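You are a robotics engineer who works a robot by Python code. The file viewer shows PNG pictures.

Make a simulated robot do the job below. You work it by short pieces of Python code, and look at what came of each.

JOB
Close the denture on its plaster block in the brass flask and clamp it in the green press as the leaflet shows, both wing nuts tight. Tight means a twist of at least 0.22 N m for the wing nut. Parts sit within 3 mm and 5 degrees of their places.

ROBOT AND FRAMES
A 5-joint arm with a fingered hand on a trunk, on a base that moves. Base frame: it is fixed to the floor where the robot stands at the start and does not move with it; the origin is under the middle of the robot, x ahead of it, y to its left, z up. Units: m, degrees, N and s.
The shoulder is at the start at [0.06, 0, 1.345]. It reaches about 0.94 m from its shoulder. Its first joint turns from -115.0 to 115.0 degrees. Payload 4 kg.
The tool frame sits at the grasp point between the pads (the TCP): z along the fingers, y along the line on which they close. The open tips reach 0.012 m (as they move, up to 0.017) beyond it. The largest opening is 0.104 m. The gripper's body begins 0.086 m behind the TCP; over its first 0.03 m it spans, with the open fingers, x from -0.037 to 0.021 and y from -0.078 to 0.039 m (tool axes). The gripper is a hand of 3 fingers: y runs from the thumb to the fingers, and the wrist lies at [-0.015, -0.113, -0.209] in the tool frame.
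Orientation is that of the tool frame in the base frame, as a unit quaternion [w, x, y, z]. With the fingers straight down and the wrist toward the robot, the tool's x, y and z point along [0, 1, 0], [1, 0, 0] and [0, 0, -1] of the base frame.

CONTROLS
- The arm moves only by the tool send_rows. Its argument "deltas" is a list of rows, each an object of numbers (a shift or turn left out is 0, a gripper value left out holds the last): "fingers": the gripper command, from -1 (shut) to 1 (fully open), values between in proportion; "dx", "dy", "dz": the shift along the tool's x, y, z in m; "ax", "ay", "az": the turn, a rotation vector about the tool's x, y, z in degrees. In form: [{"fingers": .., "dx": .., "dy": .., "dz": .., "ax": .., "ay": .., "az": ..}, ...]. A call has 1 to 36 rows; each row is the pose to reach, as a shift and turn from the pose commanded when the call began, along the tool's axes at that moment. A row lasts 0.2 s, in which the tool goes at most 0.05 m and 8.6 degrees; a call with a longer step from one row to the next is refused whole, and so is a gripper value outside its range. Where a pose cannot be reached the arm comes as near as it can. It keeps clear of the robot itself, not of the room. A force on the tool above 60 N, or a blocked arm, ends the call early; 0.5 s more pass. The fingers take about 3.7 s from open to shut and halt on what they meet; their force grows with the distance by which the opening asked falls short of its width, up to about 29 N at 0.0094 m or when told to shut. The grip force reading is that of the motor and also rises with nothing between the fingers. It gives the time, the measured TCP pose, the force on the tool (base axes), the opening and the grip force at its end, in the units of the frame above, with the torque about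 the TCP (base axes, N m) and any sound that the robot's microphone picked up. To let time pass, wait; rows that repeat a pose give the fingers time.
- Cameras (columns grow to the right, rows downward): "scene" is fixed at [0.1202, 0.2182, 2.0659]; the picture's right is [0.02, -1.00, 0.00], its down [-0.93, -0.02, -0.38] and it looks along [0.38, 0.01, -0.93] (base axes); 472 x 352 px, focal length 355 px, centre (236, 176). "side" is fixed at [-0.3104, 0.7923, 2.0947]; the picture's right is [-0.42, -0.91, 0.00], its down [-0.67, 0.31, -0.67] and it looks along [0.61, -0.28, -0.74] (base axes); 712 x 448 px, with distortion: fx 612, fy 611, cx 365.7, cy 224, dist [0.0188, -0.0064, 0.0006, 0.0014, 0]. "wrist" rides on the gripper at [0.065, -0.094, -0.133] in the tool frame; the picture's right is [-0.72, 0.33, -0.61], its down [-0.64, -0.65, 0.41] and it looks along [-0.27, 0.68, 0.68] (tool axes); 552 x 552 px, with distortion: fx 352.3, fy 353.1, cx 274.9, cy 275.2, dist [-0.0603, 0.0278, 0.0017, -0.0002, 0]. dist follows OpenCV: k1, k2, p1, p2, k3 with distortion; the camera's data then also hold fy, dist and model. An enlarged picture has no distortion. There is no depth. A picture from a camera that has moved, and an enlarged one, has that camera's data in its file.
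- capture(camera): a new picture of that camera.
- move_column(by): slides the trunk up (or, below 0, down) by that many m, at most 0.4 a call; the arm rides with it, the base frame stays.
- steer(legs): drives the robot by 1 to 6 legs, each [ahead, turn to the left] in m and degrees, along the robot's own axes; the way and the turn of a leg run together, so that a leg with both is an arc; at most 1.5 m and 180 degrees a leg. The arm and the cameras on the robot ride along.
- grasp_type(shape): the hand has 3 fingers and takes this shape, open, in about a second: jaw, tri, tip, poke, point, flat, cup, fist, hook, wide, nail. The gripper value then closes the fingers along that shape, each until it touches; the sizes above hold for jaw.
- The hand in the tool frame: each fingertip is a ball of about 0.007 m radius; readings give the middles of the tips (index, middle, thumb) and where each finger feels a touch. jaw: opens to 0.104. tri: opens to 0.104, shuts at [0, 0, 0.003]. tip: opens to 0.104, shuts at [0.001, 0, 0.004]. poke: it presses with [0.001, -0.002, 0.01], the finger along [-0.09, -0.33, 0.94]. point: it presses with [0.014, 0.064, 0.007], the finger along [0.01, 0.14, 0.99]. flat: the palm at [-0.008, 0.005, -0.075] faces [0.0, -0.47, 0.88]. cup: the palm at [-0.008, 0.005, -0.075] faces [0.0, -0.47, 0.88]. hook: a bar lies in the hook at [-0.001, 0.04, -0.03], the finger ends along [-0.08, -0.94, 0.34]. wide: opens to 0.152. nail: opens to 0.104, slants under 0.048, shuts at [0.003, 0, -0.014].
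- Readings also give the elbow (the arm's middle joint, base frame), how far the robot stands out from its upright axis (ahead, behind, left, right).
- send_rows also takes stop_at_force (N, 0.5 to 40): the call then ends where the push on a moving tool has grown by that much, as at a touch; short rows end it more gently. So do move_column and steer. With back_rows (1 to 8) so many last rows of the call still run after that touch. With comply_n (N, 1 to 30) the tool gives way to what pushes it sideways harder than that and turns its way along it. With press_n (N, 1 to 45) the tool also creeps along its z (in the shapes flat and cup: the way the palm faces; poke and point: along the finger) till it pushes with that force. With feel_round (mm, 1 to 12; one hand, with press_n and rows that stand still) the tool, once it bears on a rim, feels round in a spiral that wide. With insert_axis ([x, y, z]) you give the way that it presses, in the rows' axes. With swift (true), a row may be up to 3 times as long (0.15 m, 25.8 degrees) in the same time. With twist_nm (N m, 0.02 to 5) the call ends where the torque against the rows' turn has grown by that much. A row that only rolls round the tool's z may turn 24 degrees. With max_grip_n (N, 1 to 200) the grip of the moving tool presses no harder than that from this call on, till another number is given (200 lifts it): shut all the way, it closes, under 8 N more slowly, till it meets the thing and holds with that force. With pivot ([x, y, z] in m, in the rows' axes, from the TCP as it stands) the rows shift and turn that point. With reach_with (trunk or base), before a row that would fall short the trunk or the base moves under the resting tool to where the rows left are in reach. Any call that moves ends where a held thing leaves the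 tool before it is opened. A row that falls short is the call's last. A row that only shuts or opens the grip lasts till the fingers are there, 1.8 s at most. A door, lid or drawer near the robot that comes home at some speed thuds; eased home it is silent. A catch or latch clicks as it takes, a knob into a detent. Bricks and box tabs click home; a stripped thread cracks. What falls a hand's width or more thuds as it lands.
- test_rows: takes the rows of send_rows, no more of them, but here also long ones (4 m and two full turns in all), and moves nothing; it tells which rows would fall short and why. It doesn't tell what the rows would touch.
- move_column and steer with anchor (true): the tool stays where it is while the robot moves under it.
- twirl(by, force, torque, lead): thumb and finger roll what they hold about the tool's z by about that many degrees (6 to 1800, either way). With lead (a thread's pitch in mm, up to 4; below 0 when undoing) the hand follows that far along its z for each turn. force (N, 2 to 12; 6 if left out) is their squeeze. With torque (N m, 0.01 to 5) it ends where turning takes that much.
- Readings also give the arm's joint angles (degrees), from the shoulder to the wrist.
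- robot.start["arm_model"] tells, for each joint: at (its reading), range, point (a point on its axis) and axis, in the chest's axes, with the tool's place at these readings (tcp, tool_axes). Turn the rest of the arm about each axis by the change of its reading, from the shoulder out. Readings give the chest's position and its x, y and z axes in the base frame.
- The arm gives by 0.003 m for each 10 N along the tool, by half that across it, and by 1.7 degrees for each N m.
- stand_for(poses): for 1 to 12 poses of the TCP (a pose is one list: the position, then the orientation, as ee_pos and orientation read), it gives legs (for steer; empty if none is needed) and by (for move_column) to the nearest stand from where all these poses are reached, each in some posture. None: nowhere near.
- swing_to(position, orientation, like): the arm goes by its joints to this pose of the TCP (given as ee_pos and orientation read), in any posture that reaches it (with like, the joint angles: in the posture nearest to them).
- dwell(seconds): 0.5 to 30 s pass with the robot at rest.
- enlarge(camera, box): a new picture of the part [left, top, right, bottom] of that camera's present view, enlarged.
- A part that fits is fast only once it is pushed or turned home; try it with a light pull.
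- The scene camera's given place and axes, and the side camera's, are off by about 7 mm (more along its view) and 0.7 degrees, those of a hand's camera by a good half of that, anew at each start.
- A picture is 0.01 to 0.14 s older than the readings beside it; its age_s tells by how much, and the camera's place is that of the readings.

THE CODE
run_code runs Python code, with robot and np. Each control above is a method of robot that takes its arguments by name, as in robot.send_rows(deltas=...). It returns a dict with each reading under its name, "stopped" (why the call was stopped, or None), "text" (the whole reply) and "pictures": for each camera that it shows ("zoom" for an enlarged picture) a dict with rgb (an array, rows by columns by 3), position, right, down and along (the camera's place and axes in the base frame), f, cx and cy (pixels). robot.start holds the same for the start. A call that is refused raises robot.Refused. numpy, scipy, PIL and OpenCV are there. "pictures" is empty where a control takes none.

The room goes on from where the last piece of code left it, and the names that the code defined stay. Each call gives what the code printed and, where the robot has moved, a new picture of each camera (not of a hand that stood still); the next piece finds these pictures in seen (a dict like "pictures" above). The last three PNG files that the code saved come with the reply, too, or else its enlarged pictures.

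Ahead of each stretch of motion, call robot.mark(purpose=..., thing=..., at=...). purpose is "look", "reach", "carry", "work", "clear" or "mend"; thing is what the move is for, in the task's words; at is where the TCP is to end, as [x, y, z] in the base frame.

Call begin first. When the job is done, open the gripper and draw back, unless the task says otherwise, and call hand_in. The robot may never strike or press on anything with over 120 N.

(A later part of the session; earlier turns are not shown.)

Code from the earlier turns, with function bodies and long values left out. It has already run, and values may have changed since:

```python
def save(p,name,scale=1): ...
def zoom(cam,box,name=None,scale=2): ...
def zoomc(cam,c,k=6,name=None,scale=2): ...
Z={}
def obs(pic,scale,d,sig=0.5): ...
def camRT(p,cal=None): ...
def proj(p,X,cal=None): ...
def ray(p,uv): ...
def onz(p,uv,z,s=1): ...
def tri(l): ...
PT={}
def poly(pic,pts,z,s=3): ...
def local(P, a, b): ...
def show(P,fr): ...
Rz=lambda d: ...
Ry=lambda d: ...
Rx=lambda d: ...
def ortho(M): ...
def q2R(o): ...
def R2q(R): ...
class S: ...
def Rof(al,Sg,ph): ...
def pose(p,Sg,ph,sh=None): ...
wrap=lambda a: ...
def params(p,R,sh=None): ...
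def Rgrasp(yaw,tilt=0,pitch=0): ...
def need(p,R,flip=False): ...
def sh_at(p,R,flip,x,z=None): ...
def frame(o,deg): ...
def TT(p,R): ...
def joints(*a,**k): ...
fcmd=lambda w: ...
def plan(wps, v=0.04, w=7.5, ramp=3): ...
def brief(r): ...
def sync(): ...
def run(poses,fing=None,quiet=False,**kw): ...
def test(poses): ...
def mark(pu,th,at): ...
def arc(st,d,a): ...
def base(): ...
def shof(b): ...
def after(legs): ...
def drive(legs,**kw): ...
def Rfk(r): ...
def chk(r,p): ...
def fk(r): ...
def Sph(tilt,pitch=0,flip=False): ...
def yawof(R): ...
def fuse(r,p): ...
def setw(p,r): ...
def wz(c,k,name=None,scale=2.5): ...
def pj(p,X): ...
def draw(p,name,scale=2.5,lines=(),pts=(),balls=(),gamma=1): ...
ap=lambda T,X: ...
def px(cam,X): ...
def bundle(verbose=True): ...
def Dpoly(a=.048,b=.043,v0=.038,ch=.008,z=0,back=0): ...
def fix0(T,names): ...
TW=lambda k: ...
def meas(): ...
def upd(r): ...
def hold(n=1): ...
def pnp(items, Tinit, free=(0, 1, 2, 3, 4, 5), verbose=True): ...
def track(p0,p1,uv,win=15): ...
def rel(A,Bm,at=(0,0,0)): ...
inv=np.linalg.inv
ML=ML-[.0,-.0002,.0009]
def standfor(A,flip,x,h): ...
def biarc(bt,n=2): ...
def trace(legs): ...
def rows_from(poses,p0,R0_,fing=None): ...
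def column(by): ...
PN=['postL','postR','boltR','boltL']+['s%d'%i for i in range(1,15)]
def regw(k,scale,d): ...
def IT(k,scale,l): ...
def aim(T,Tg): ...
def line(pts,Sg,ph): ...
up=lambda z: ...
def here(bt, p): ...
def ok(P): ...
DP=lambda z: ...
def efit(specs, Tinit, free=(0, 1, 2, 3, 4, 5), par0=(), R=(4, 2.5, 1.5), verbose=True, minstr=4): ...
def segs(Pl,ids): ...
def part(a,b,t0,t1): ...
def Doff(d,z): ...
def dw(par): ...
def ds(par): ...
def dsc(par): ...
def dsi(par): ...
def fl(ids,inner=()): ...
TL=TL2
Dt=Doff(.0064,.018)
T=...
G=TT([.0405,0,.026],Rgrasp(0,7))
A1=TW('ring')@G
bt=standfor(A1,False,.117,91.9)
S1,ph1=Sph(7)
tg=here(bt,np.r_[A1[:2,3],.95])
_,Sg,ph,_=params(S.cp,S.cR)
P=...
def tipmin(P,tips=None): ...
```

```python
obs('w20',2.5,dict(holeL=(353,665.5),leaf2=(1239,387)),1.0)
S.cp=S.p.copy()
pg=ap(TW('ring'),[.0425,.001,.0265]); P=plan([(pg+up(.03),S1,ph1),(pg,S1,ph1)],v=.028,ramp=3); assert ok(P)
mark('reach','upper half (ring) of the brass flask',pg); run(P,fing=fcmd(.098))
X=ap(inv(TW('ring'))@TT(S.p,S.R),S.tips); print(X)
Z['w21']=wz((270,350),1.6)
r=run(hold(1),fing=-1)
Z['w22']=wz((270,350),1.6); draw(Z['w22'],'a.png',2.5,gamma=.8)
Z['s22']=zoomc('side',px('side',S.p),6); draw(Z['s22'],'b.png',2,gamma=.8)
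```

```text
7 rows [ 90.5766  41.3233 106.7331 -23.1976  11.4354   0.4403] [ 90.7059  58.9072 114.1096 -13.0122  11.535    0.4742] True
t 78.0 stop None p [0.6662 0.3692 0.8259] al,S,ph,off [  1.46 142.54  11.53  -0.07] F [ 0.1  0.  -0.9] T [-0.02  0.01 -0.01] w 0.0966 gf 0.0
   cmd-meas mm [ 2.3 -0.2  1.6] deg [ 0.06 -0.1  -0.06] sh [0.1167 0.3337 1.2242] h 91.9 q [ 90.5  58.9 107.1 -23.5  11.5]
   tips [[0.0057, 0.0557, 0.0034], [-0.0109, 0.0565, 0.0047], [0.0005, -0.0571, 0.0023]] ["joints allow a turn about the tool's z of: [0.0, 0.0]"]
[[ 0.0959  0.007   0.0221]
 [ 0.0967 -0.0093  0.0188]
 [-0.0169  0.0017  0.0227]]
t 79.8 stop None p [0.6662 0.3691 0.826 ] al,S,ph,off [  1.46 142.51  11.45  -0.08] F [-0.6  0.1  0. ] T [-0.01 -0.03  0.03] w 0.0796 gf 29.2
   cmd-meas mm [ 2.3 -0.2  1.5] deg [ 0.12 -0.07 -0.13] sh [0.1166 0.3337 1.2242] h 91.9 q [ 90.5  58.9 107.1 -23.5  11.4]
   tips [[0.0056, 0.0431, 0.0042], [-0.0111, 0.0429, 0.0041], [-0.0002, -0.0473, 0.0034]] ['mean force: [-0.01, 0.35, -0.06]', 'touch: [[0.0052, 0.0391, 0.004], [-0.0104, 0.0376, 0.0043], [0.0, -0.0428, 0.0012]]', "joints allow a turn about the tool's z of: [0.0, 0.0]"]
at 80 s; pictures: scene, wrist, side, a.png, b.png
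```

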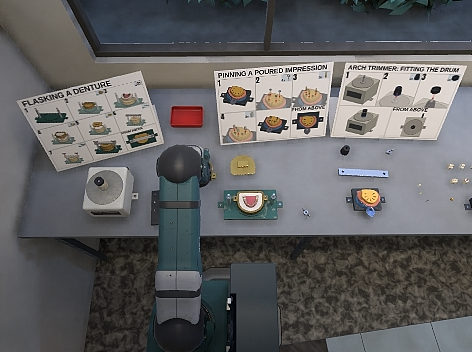

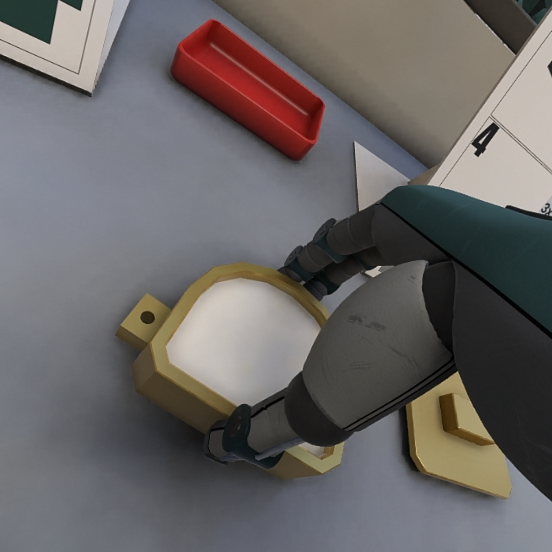

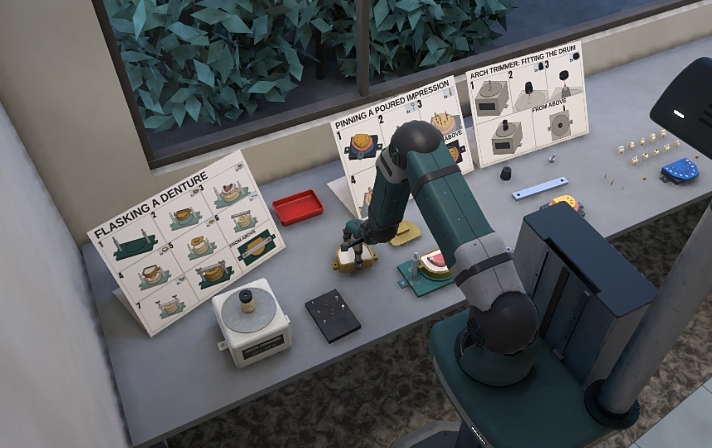

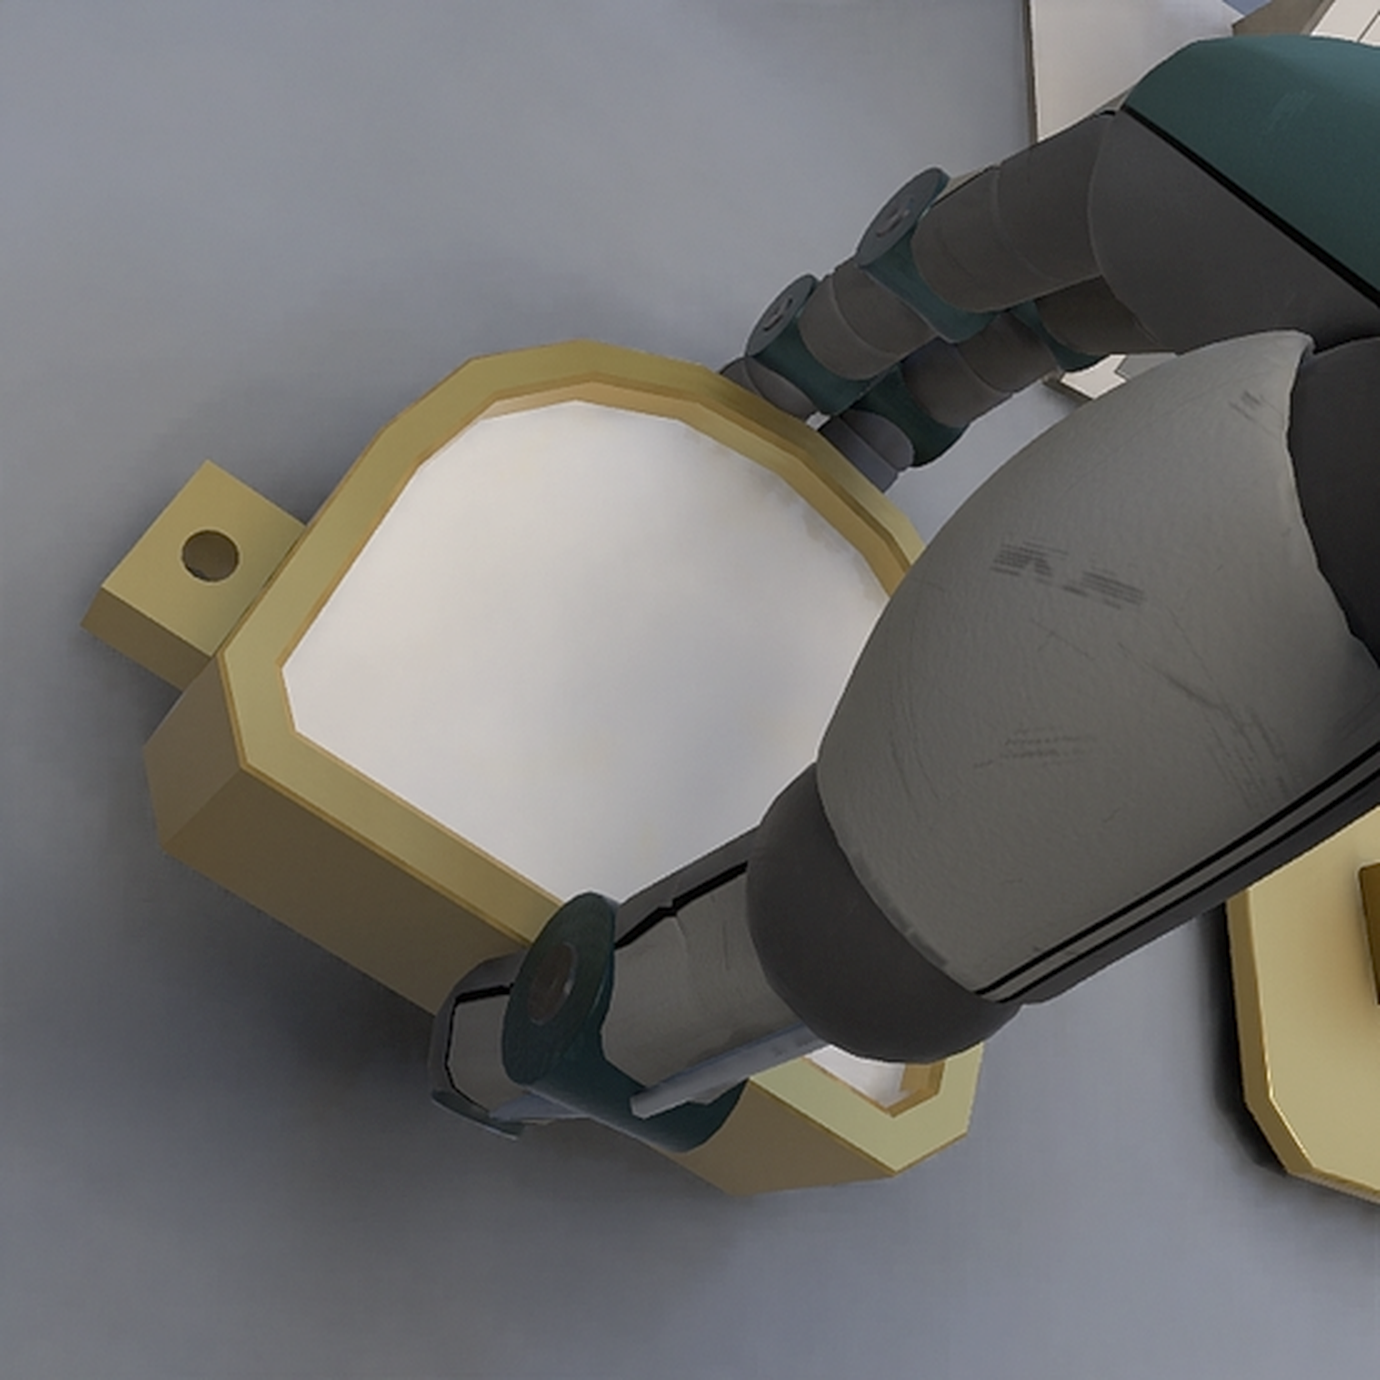

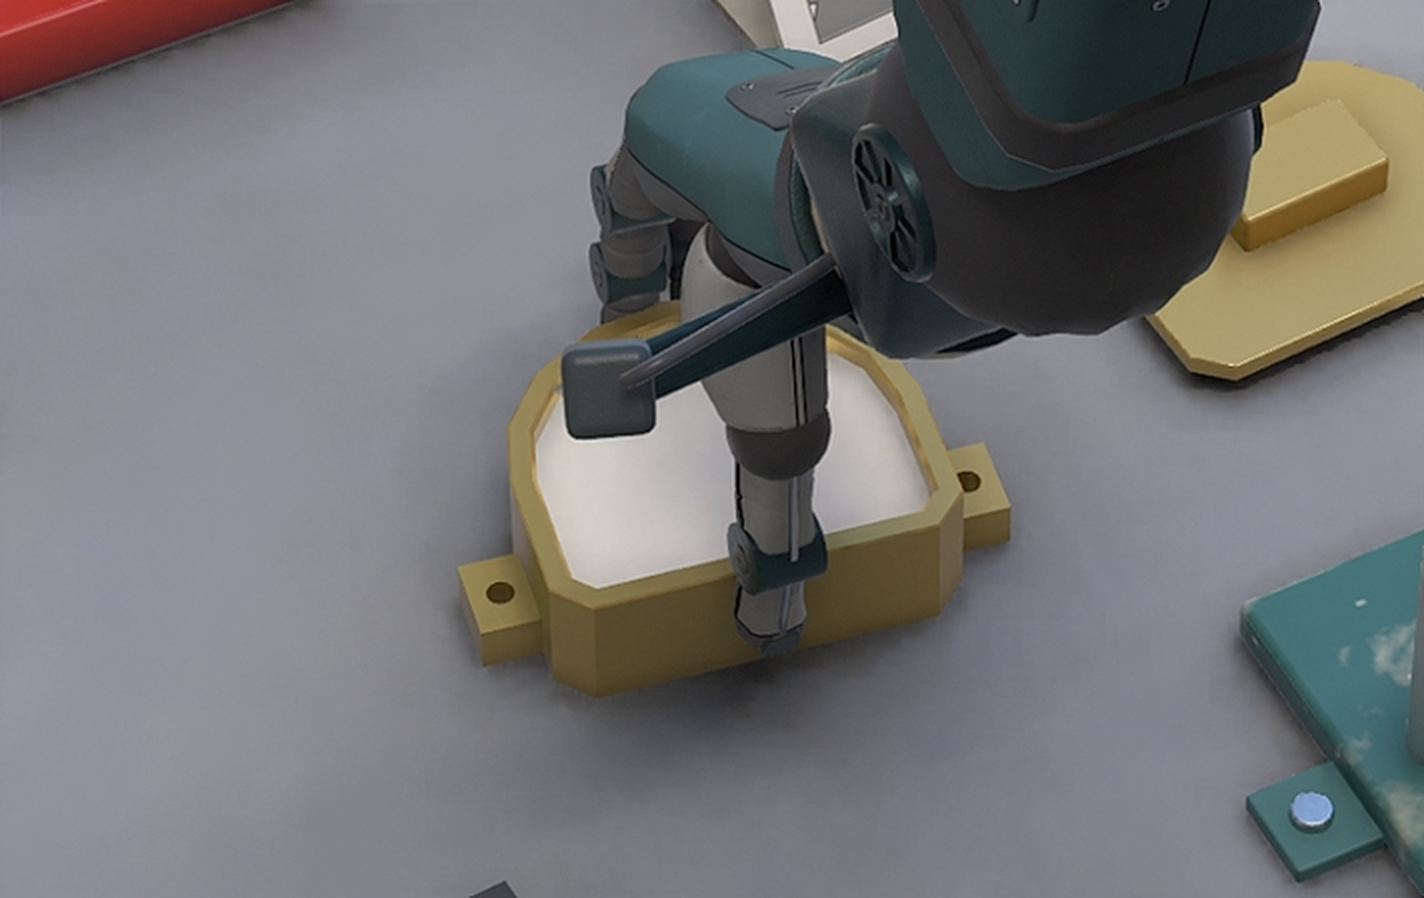

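```python
Rt_=Dpoly(z=.0295); Rb=Dpoly(z=0); HL=np.array([.025,.055,.0112]); HR=HL*[1,-1,1]
T=pnp(IT('w22',2.5,[(HL,(210.5,555.5)),(Rt_[1],(241,767)),(Rt_[2],(218,656)),(Rt_[0],(894,1177)),(Rb[1],(163,850)),(Rb[2],(141,748)),(Rb[0],(735,1196)),(Rt_[5],(581,339))])+IT('s22',2,[(HL,(500.5,592.5)),(HR,(967,481)),(Rt_[1],(595,607)),(Rt_[0],(940,526)),(Rb[1],(597,697)),(Rb[0],(939,615))]),TW('ring'),free=(0,1,2,5)); print(rel(TW('ring'),T,(.04,0,0)))
MR={n:ap(inv(T),tri([(Z['w22'],np.array(a)/2.5),(Z['s22'],np.array(b)/2)])) for n,a,b in [('hL',(210.5,555.5),(500.5,592.5)),('lugF',(208,460),(458,567)),('lugB',(102,585),(481,633)),('lugBb',(80,624),(483,666))]}; print(MR)
H=inv(Z['w22']['tool'])@T
TRg=TL@frame([0,0,.0258],0); A=TRg@inv(H); bt=standfor(A,True,.124,91.9); print(bt,joints(A[:3,3],A[:3,:3],shof(bt),91.9))
tg=np.array([.64,.385,.985])
P=plan([(S.cp+up(.05),S1,ph1),(tg,S1,ph1)],v=.03); assert ok(P)
mark('carry','upper half (ring) of the brass flask',A[:3,3]); run(P)
uvt=np.array([(210.5,555.5),(284,668),(295,730),(577,401),(890,1114),(942,1090),(241,767)])/2.5
Z['w23']=wz((270,350),1.6); t=track(Z['w22'],Z['w23'],uvt,25); print(t[:,:2]-uvt,t[:,2])
```

```text
pnp res [2.4 0.8 2.  0.5 2.5 2.4 3.  1.4 1.5 2.  2.2 1.5 1.5 2. ]
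(array([-1.83,  0.1 ,  1.62]), array([0.  , 0.  , 0.17]))
{'hL': array([0.026 , 0.0548, 0.0106]), 'lugF': array([0.0366, 0.0618, 0.0096]), 'lugB': array([0.0164, 0.0619, 0.0102]), 'lugBb': array([ 0.0162,  0.062 , -0.0012])}
[ 0.126   0.0448 91.9   ] [  79.1339   61.8713   86.9103   68.8634 -168.5486    0.5552]
8 rows [ 88.7086  32.485  107.529  -22.5645  11.535    0.4083] [ 90.5369  57.4782 120.7181 -10.7603  11.5667   0.4706] True
t 81.9 stop None p [0.6402 0.3845 0.9858] al,S,ph,off [  3.15 142.41  11.42  -0.05] F [-0.1  0.1 -5.5] T [-0.01 -0.02  0.  ] w 0.078 gf 28.8
   cmd-meas mm [-0.2  0.5 -0.8] deg [0.11 0.04 0.01] sh [0.1178 0.3342 1.2239] h 91.9 q [ 88.8  32.2 121.1 -11.   11.4]
   tips [[0.0056, 0.0431, 0.0042], [-0.0111, 0.0429, 0.0041], [0.0009, -0.0467, 0.0041]] ['touch: [[0.0055, 0.0389, 0.004], [-0.0109, 0.0384, 0.0043], [0.0003, -0.0416, 0.002]]', "joints allow a turn about the tool's z of: [0.0, 0.0]"]
[[ 1.1875 -1.4375]
 [ 1.0625 -1.4375]
 [ 0.6875 -1.4375]
 [ 0.5625  0.0625]
 [-0.6875  0.6875]
 [-2.1875  5.6875]
 [ 1.0625 -1.4375]] [0.9071 0.9968 0.9995 0.9984 0.9779 0.8169 0.9822]
at 82 s; pictures: scene, wrist, side, 153_zoom.png
```

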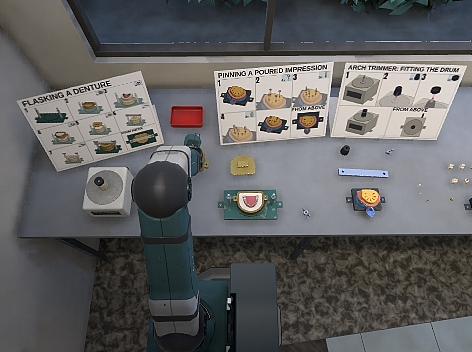

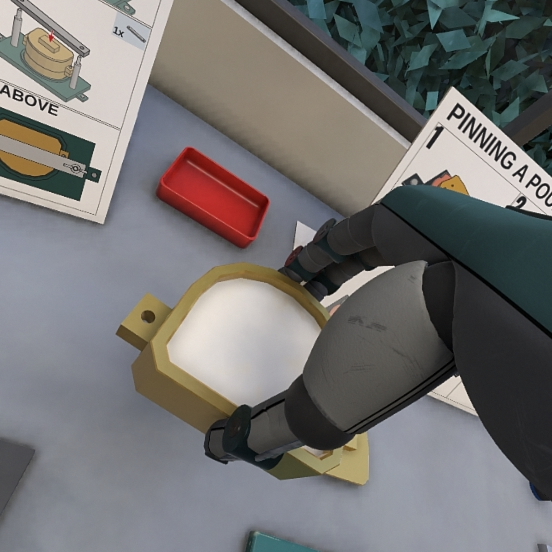

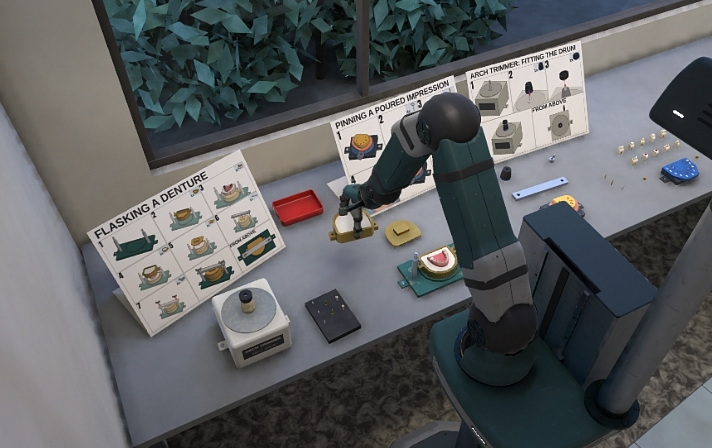

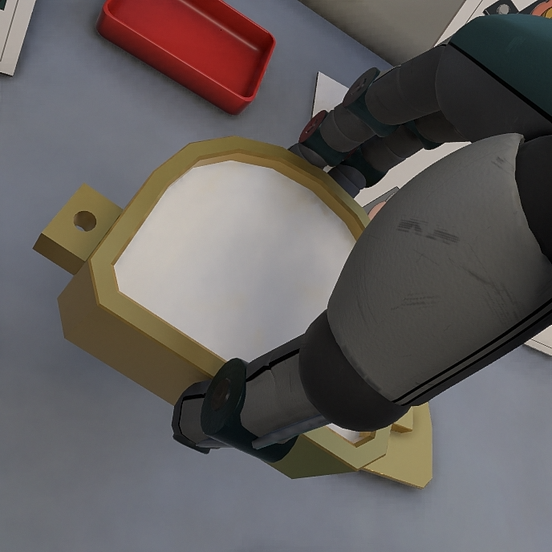

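```python
drive([[bt[1]-base()[1]+.002,0]])
al,S2,ph2,off=params(A[:3,3],A[:3,:3]); print(al,S2,ph2,off)
P=plan([(np.r_[A[:2,3]+[.012,0],.985],S2-6,ph2+14),(np.r_[A[:2,3],.955],S2,ph2),(A[:3,3]+up(.028),S2,ph2)],v=.03,w=8.0,ramp=3); assert ok(P)
run(P)
Z['w24']=wz((240,340),1.25); T=Z['w24']['tool']@H
draw(Z['w24'],'a.png',2.5,pts=list(ap(TL,ML[:2]))+[PT[n] for n in PN[:4]],gamma=.8)
Z['s24']=zoomc('side',px('side',S.p),6); draw(Z['s24'],'b.png',2,gamma=.8)
Z['c24']=zoomc('scene',px('scene',S.p),6); draw(Z['c24'],'c.png',3,gamma=.8)
print(rel(TRg,T,(.03,0,0)))
```

```text
t 83.7 stop None p [0.6471 0.1579 0.9848] al,S,ph,off [  3.32 142.43  11.5   -0.09] F [-0.2  1.2 -5.5] T [ 0.   -0.02  0.02] w 0.0784 gf 29.0
   cmd-meas mm [-0.2  0.5 -0.8] deg [0.11 0.04 0.01] sh [0.1253 0.1061 1.2233] h 92.0 q [ 88.8  32.2 121.1 -10.9  11.5]
   tips [[0.0056, 0.0431, 0.0042], [-0.0111, 0.0429, 0.0041], [-0.001, -0.0461, 0.004]] ['touch: [[0.0053, 0.039, 0.0031], [-0.0107, 0.039, 0.0045], [-0.001, -0.0418, 0.0005]]']
   base [ 0.1274  0.0461 92.0229] planned [ 0.1274  0.0469 91.9256]
12.655395002912815 217.64486539604167 -168.63624717970345 -0.06760148692420606
30 rows [  78.3805   32.2512   89.2997   -9.3054 -168.6362    0.4098] [ 88.4921  57.7685 120.4195  75.6736   9.2557   0.5463] True
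t 90.1 stop None p [0.5321 0.1756 0.891 ] al,S,ph,off [  12.62  217.75 -168.53   -0.05] F [-0.1  0.2 -5.7] T [0.   0.02 0.02] w 0.0783 gf 29.0
   cmd-meas mm [ 0.4 -0.7 -1.2] deg [ 0.13 -0.08  0.05] sh [0.1253 0.1071 1.2235] h 92.0 q [  79.4   57.7   89.3   70.7 -168.5]
   tips [[0.0056, 0.0431, 0.0042], [-0.0111, 0.0429, 0.0041], [-0.001, -0.0461, 0.004]] ['touch: [[0.0056, 0.0396, 0.0038], [-0.0102, 0.0388, 0.0042], [-0.0006, -0.0419, 0.0014]]', "joints allow a turn about the tool's z of: [0.0, 0.0]"]
(array([ 0.42, -0.63, 29.18]), array([ 0.07, -0.1 , -0.13]))
at 90 s; pictures: scene, wrist, side, a.png, b.png, c.png
```

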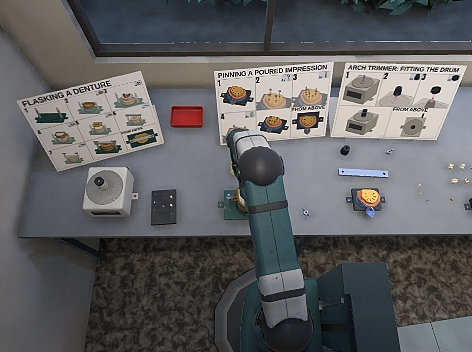

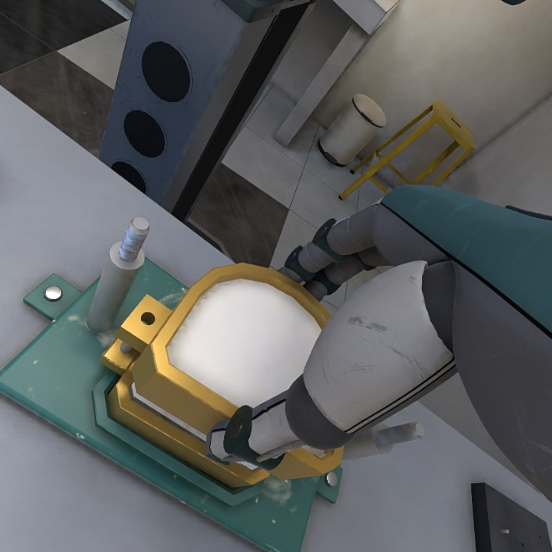

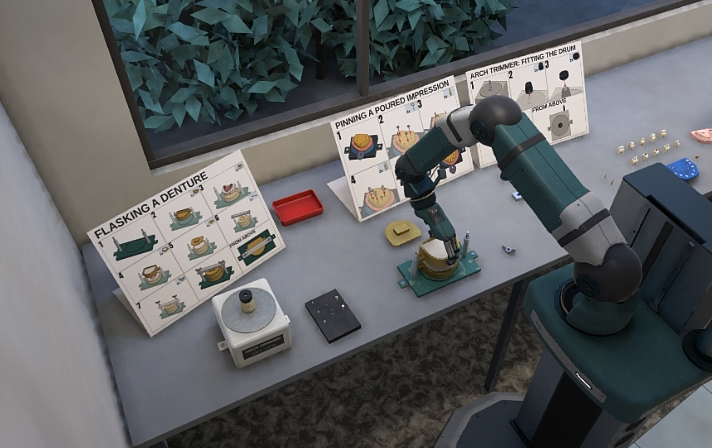

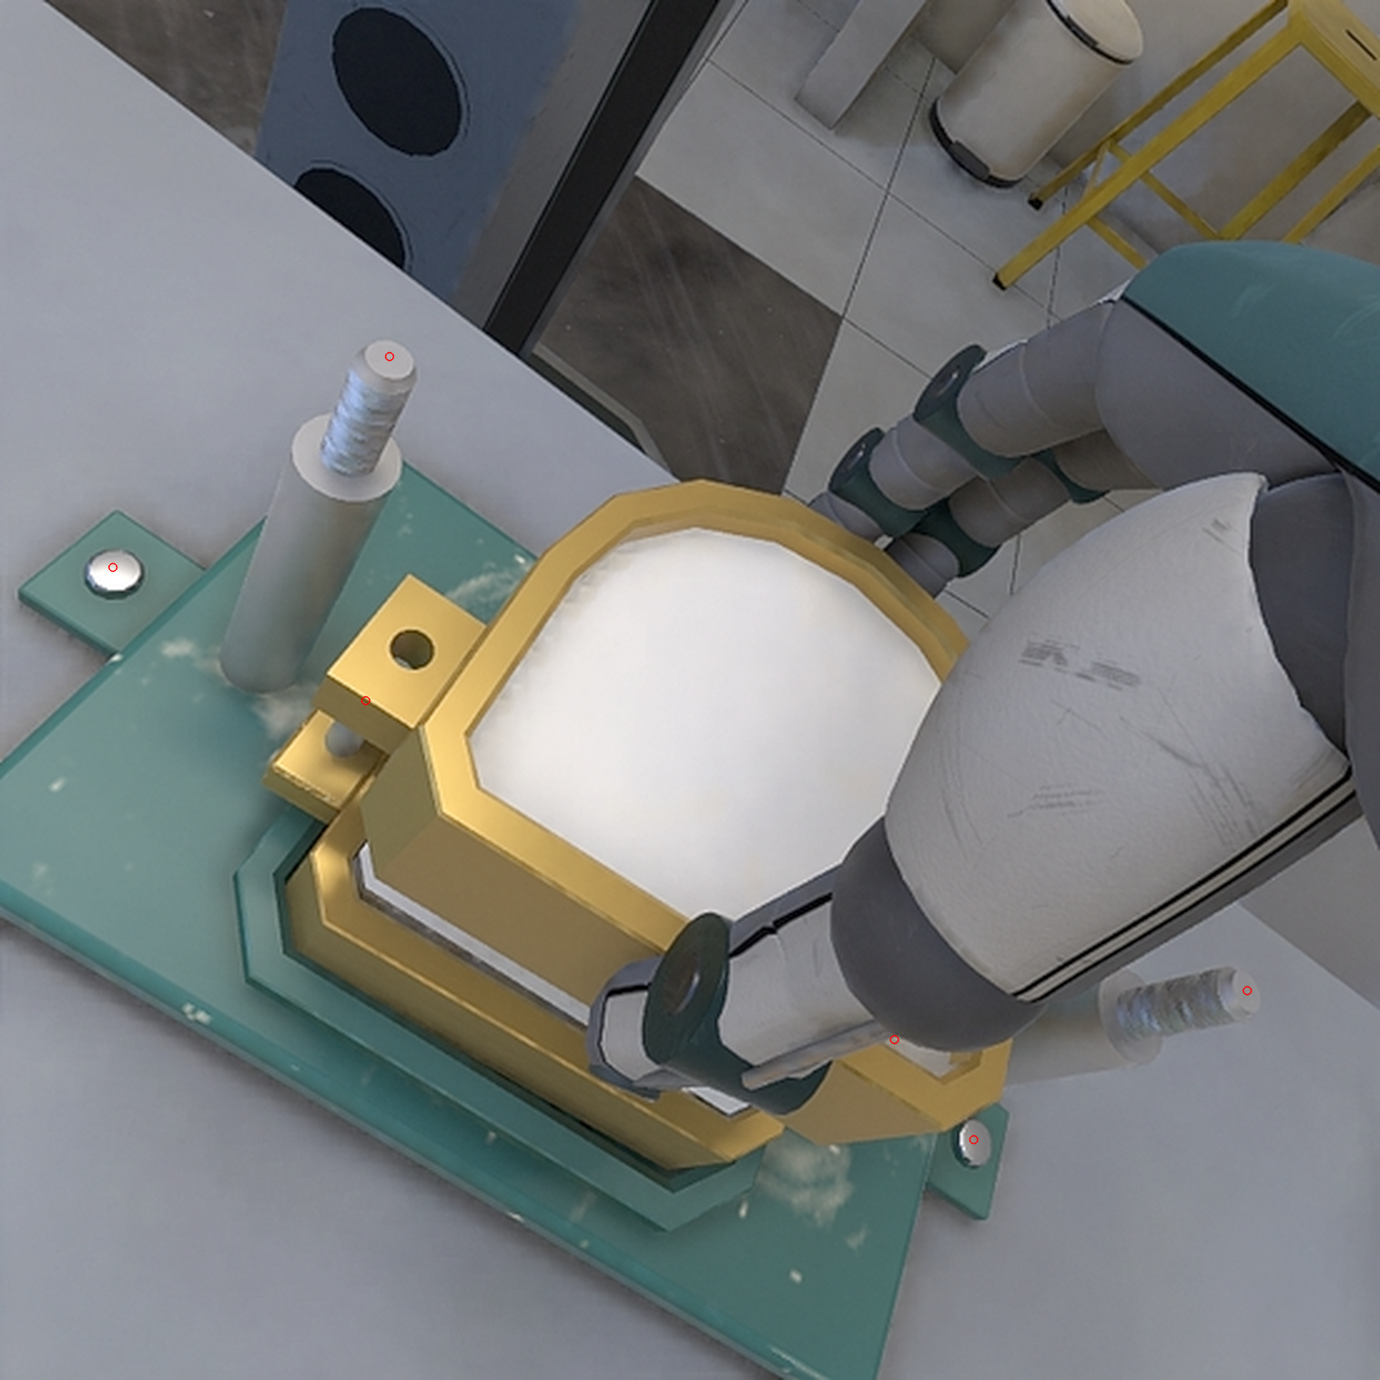

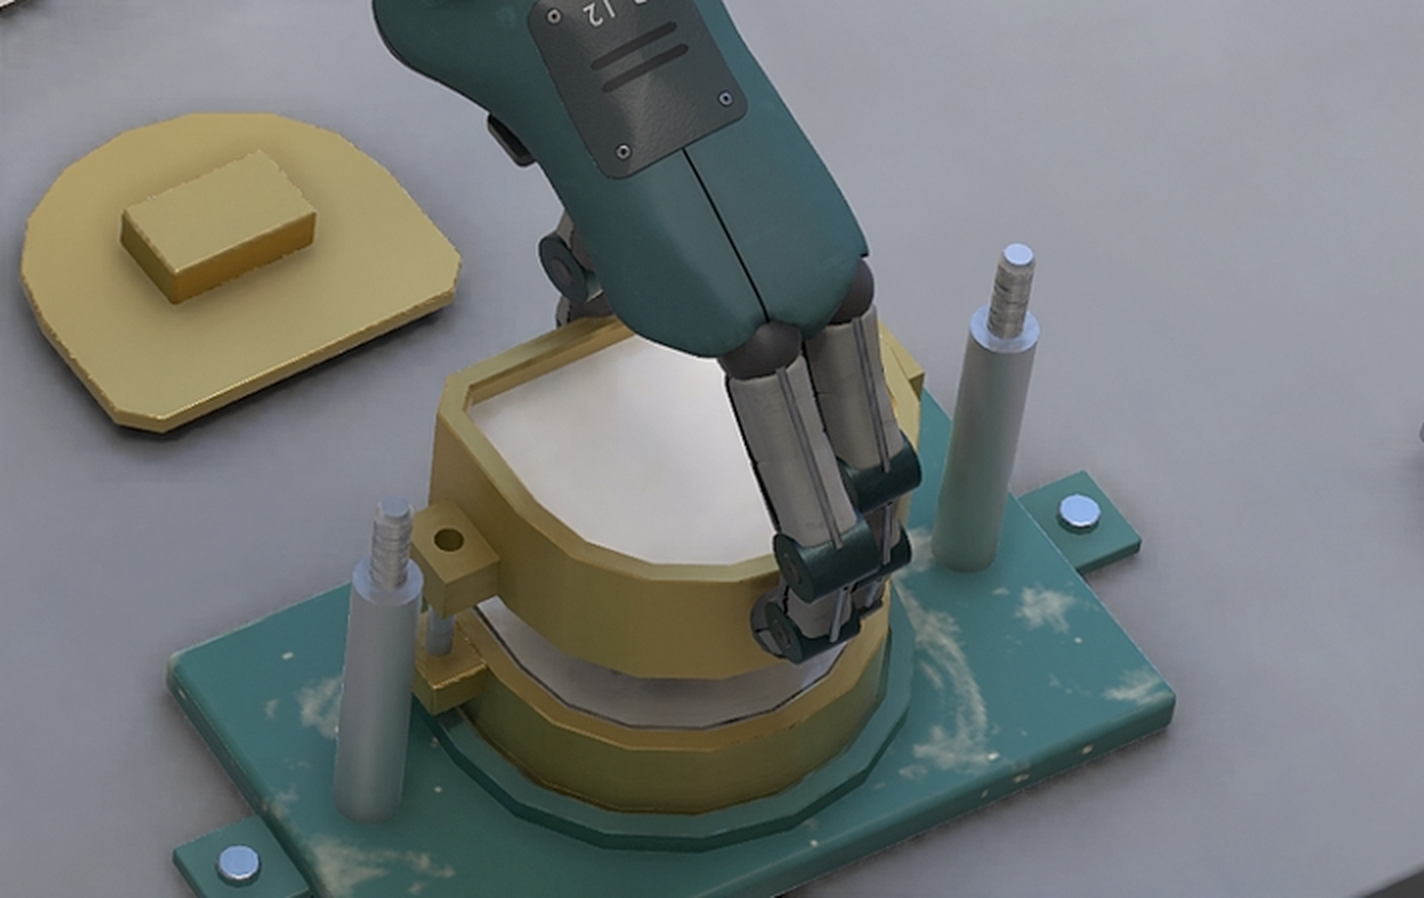

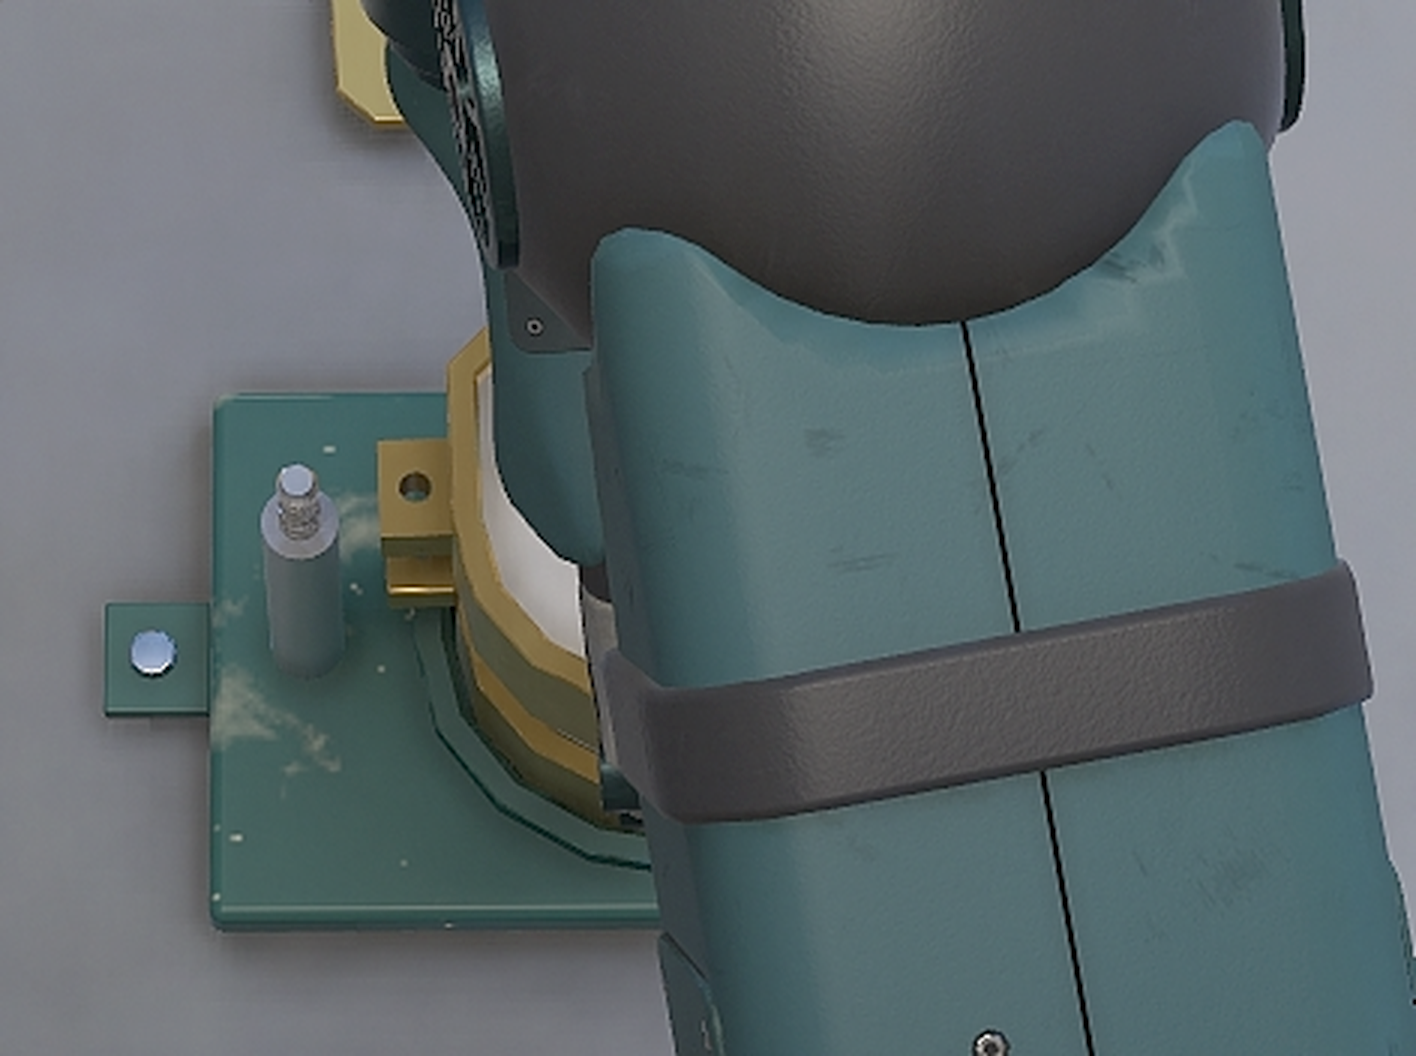

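```python
regw('w24',2.5,dict(postR=(389,360),boltR=(115,570),boltL=(976,1141),s7=(796,1276),s14=(520,561),postL=(1245,992)))
T=pnp(IT('w24',2.5,[(HL,(411.5,649.5)),(Rt_[1],(438,818)),(Rt_[2],(417,729)),(Rt_[0],(944,1133)),(Rb[1],(376,881)),(Rb[0],(822,1147)),(Rt_[5],(699,479))])+IT('s24',2,[(HR,(448.5,540)),(Rt_[0],(448,375)),(Rt_[12],(436,414)),(Rb[9],(626,674)),(Rb[8],(712,679))])+IT('c24',3,[(HR,(415,486.5)),(Rt_[12],(446,366))]),T)
print(rel(TRg,T,(.025,0,0)))
pinR=tri([(Z['c20'],np.array([995,378])/3),(Z['s10'],np.array([904,232])/2)]); pinL=tri([(Z['c20'],np.array([445,394.5])/3),(Z['s10'],np.array([485,414])/2)])
print('pins',pinR,pinL); print('holes',ap(T,[HL,HR])); print('holeR tri',tri([(Z['s24'],np.array([448.5,540])/2),(Z['c24'],np.array([415,486.5])/3)]))
print('hole bottoms - pins',(ap(T,[HL*[1,1,0],HR*[1,1,0]])-[pinR,pinL])*1000); print(ap(TRg,[HL,HR]))
```

```text
reg [ 0.0002 -0.0002 -0.0003  0.0014 -0.0004  0.0013] [ 0.1  0.1 -0.6  0.2 -0.8  0.2 -0.1 -0.4  0.6 -0.9  0.6  0.1]
pnp res [2.3 1.1 0.9 1.5 2.  0.7 5.2 3.4 1.6 1.2 2.1 2.1 2.2 0.1]
(array([ 0.76, -1.63, 26.89]), array([-0.18,  0.61, -0.42]))
pins [0.5523 0.1222 0.8568] [0.5456 0.2315 0.8567]
holes [[0.5516 0.1235 0.8764]
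 [0.5453 0.2333 0.8766]]
holeR tri [0.544  0.2326 0.8765]
hole bottoms - pins [[-0.6024  1.2728  8.4234]
 [-0.2242  1.8374  8.7138]]
[[0.553  0.1219 0.8497]
 [0.5458 0.2317 0.8495]]
at 90 s; pictures: none, as the robot has not moved
```

```python
HL=np.array([.026,.055,.0112]); HR=HL*[1,-1,1]
T=pnp(IT('w24',2.5,[(HL,(411.5,649.5))]*3+[(Rt_[1],(438,818)),(Rt_[2],(417,729)),(Rt_[0],(944,1133)),(Rb[1],(376,881)),(Rb[0],(822,1147))])+IT('s24',2,[(HR,(448.5,540))]*3+[(Rt_[0],(448,375)),(Rt_[12],(436,414))])+IT('c24',3,[(HR,(415,486.5))]*3+[(Rt_[12],(446,366))]),T)
print('hole bottoms - pins',(ap(T,[HL*[1,1,0],HR*[1,1,0]])-[pinR,pinL])*1000)
yaw=np.degrees(np.arctan2(*(pinR-pinL)[[1,0]]))-90; TRg=frame(np.r_[((pinR+pinL)/2)[:2],.8383],yaw)@frame([-.026,0,0],0)
print(rel(TRg,T,(.026,0,0)))
p,Sg,ph=aim(T,TRg); print(S.cp)
```

```text
pnp res [0.4 0.4 0.4 0.1 0.5 0.8 1.  0.7 0.6 0.6 0.6 1.2 1.  0.2 0.2 0.2 0.1]
hole bottoms - pins [[-0.4827  0.6817 10.1065]
 [-1.4369  1.1541  8.9397]]
(array([ 0.9 , -0.97, 27.94]), array([0.66, 0.53, 0.48]))
aim [0.5336 0.1739 0.862 ] [  11.98  218.07 -169.21    0.49]
[0.5324 0.1749 0.8898]
at 90 s; pictures: none, as the robot has not moved
```

```python
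z0=S.p[2]
mark('carry','upper half (ring) of the brass flask',p)
r=run(line([p+up(z) for z in (.0245,.0215,.019,.017,.015,.013,.010,.007,.004,.002,0,-.0015,-.003)],Sg,ph),stop_at_force=10); print('sank',z0-S.p[2])
Z['w25']=wz((240,340),1.25,'a.png'); Z['s25']=zoomc('side',px('side',S.p),6); draw(Z['s25'],'b.png',2,lines=[ap(TRg,Rt_)],gamma=.8)
```

```text
t 93.5 stop stopped in row 13: the force on the tool changed by as much as was asked; the commanded pose now lies on the row's line, as far along as the tool got p [0.5334 0.1741 0.8639] al,S,ph,off [  12.29  217.78 -169.02   -0.01] F [-1.8  2.7 -4.1] T [ 0.03 -0.02 -0.04] w 0.0781 gf 29.0
   cmd-meas mm [ 0.2 -0.2 -4.8] deg [0.06 0.31 0.11] sh [0.1251 0.1073 1.2234] h 92.0 q [  79.7   61.4   87.2   69.2 -169. ]
   tips [[0.0056, 0.0431, 0.0042], [-0.0111, 0.0429, 0.0041], [-0.001, -0.0461, 0.004]] ['touch: [[0.0056, 0.0391, 0.0041], [-0.0115, 0.0399, 0.0037], [-0.0012, -0.0416, 0.0013]]', "joints allow a turn about the tool's z of: [0.0, 0.0]", "stopped in row 13: the force on the tool changed by as much as was asked; the commanded pose now lies on the row's line, as far along as the tool got"]
sank 0.027168228023537466
at 93 s; pictures: scene, wrist, side, a.png, b.png
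```

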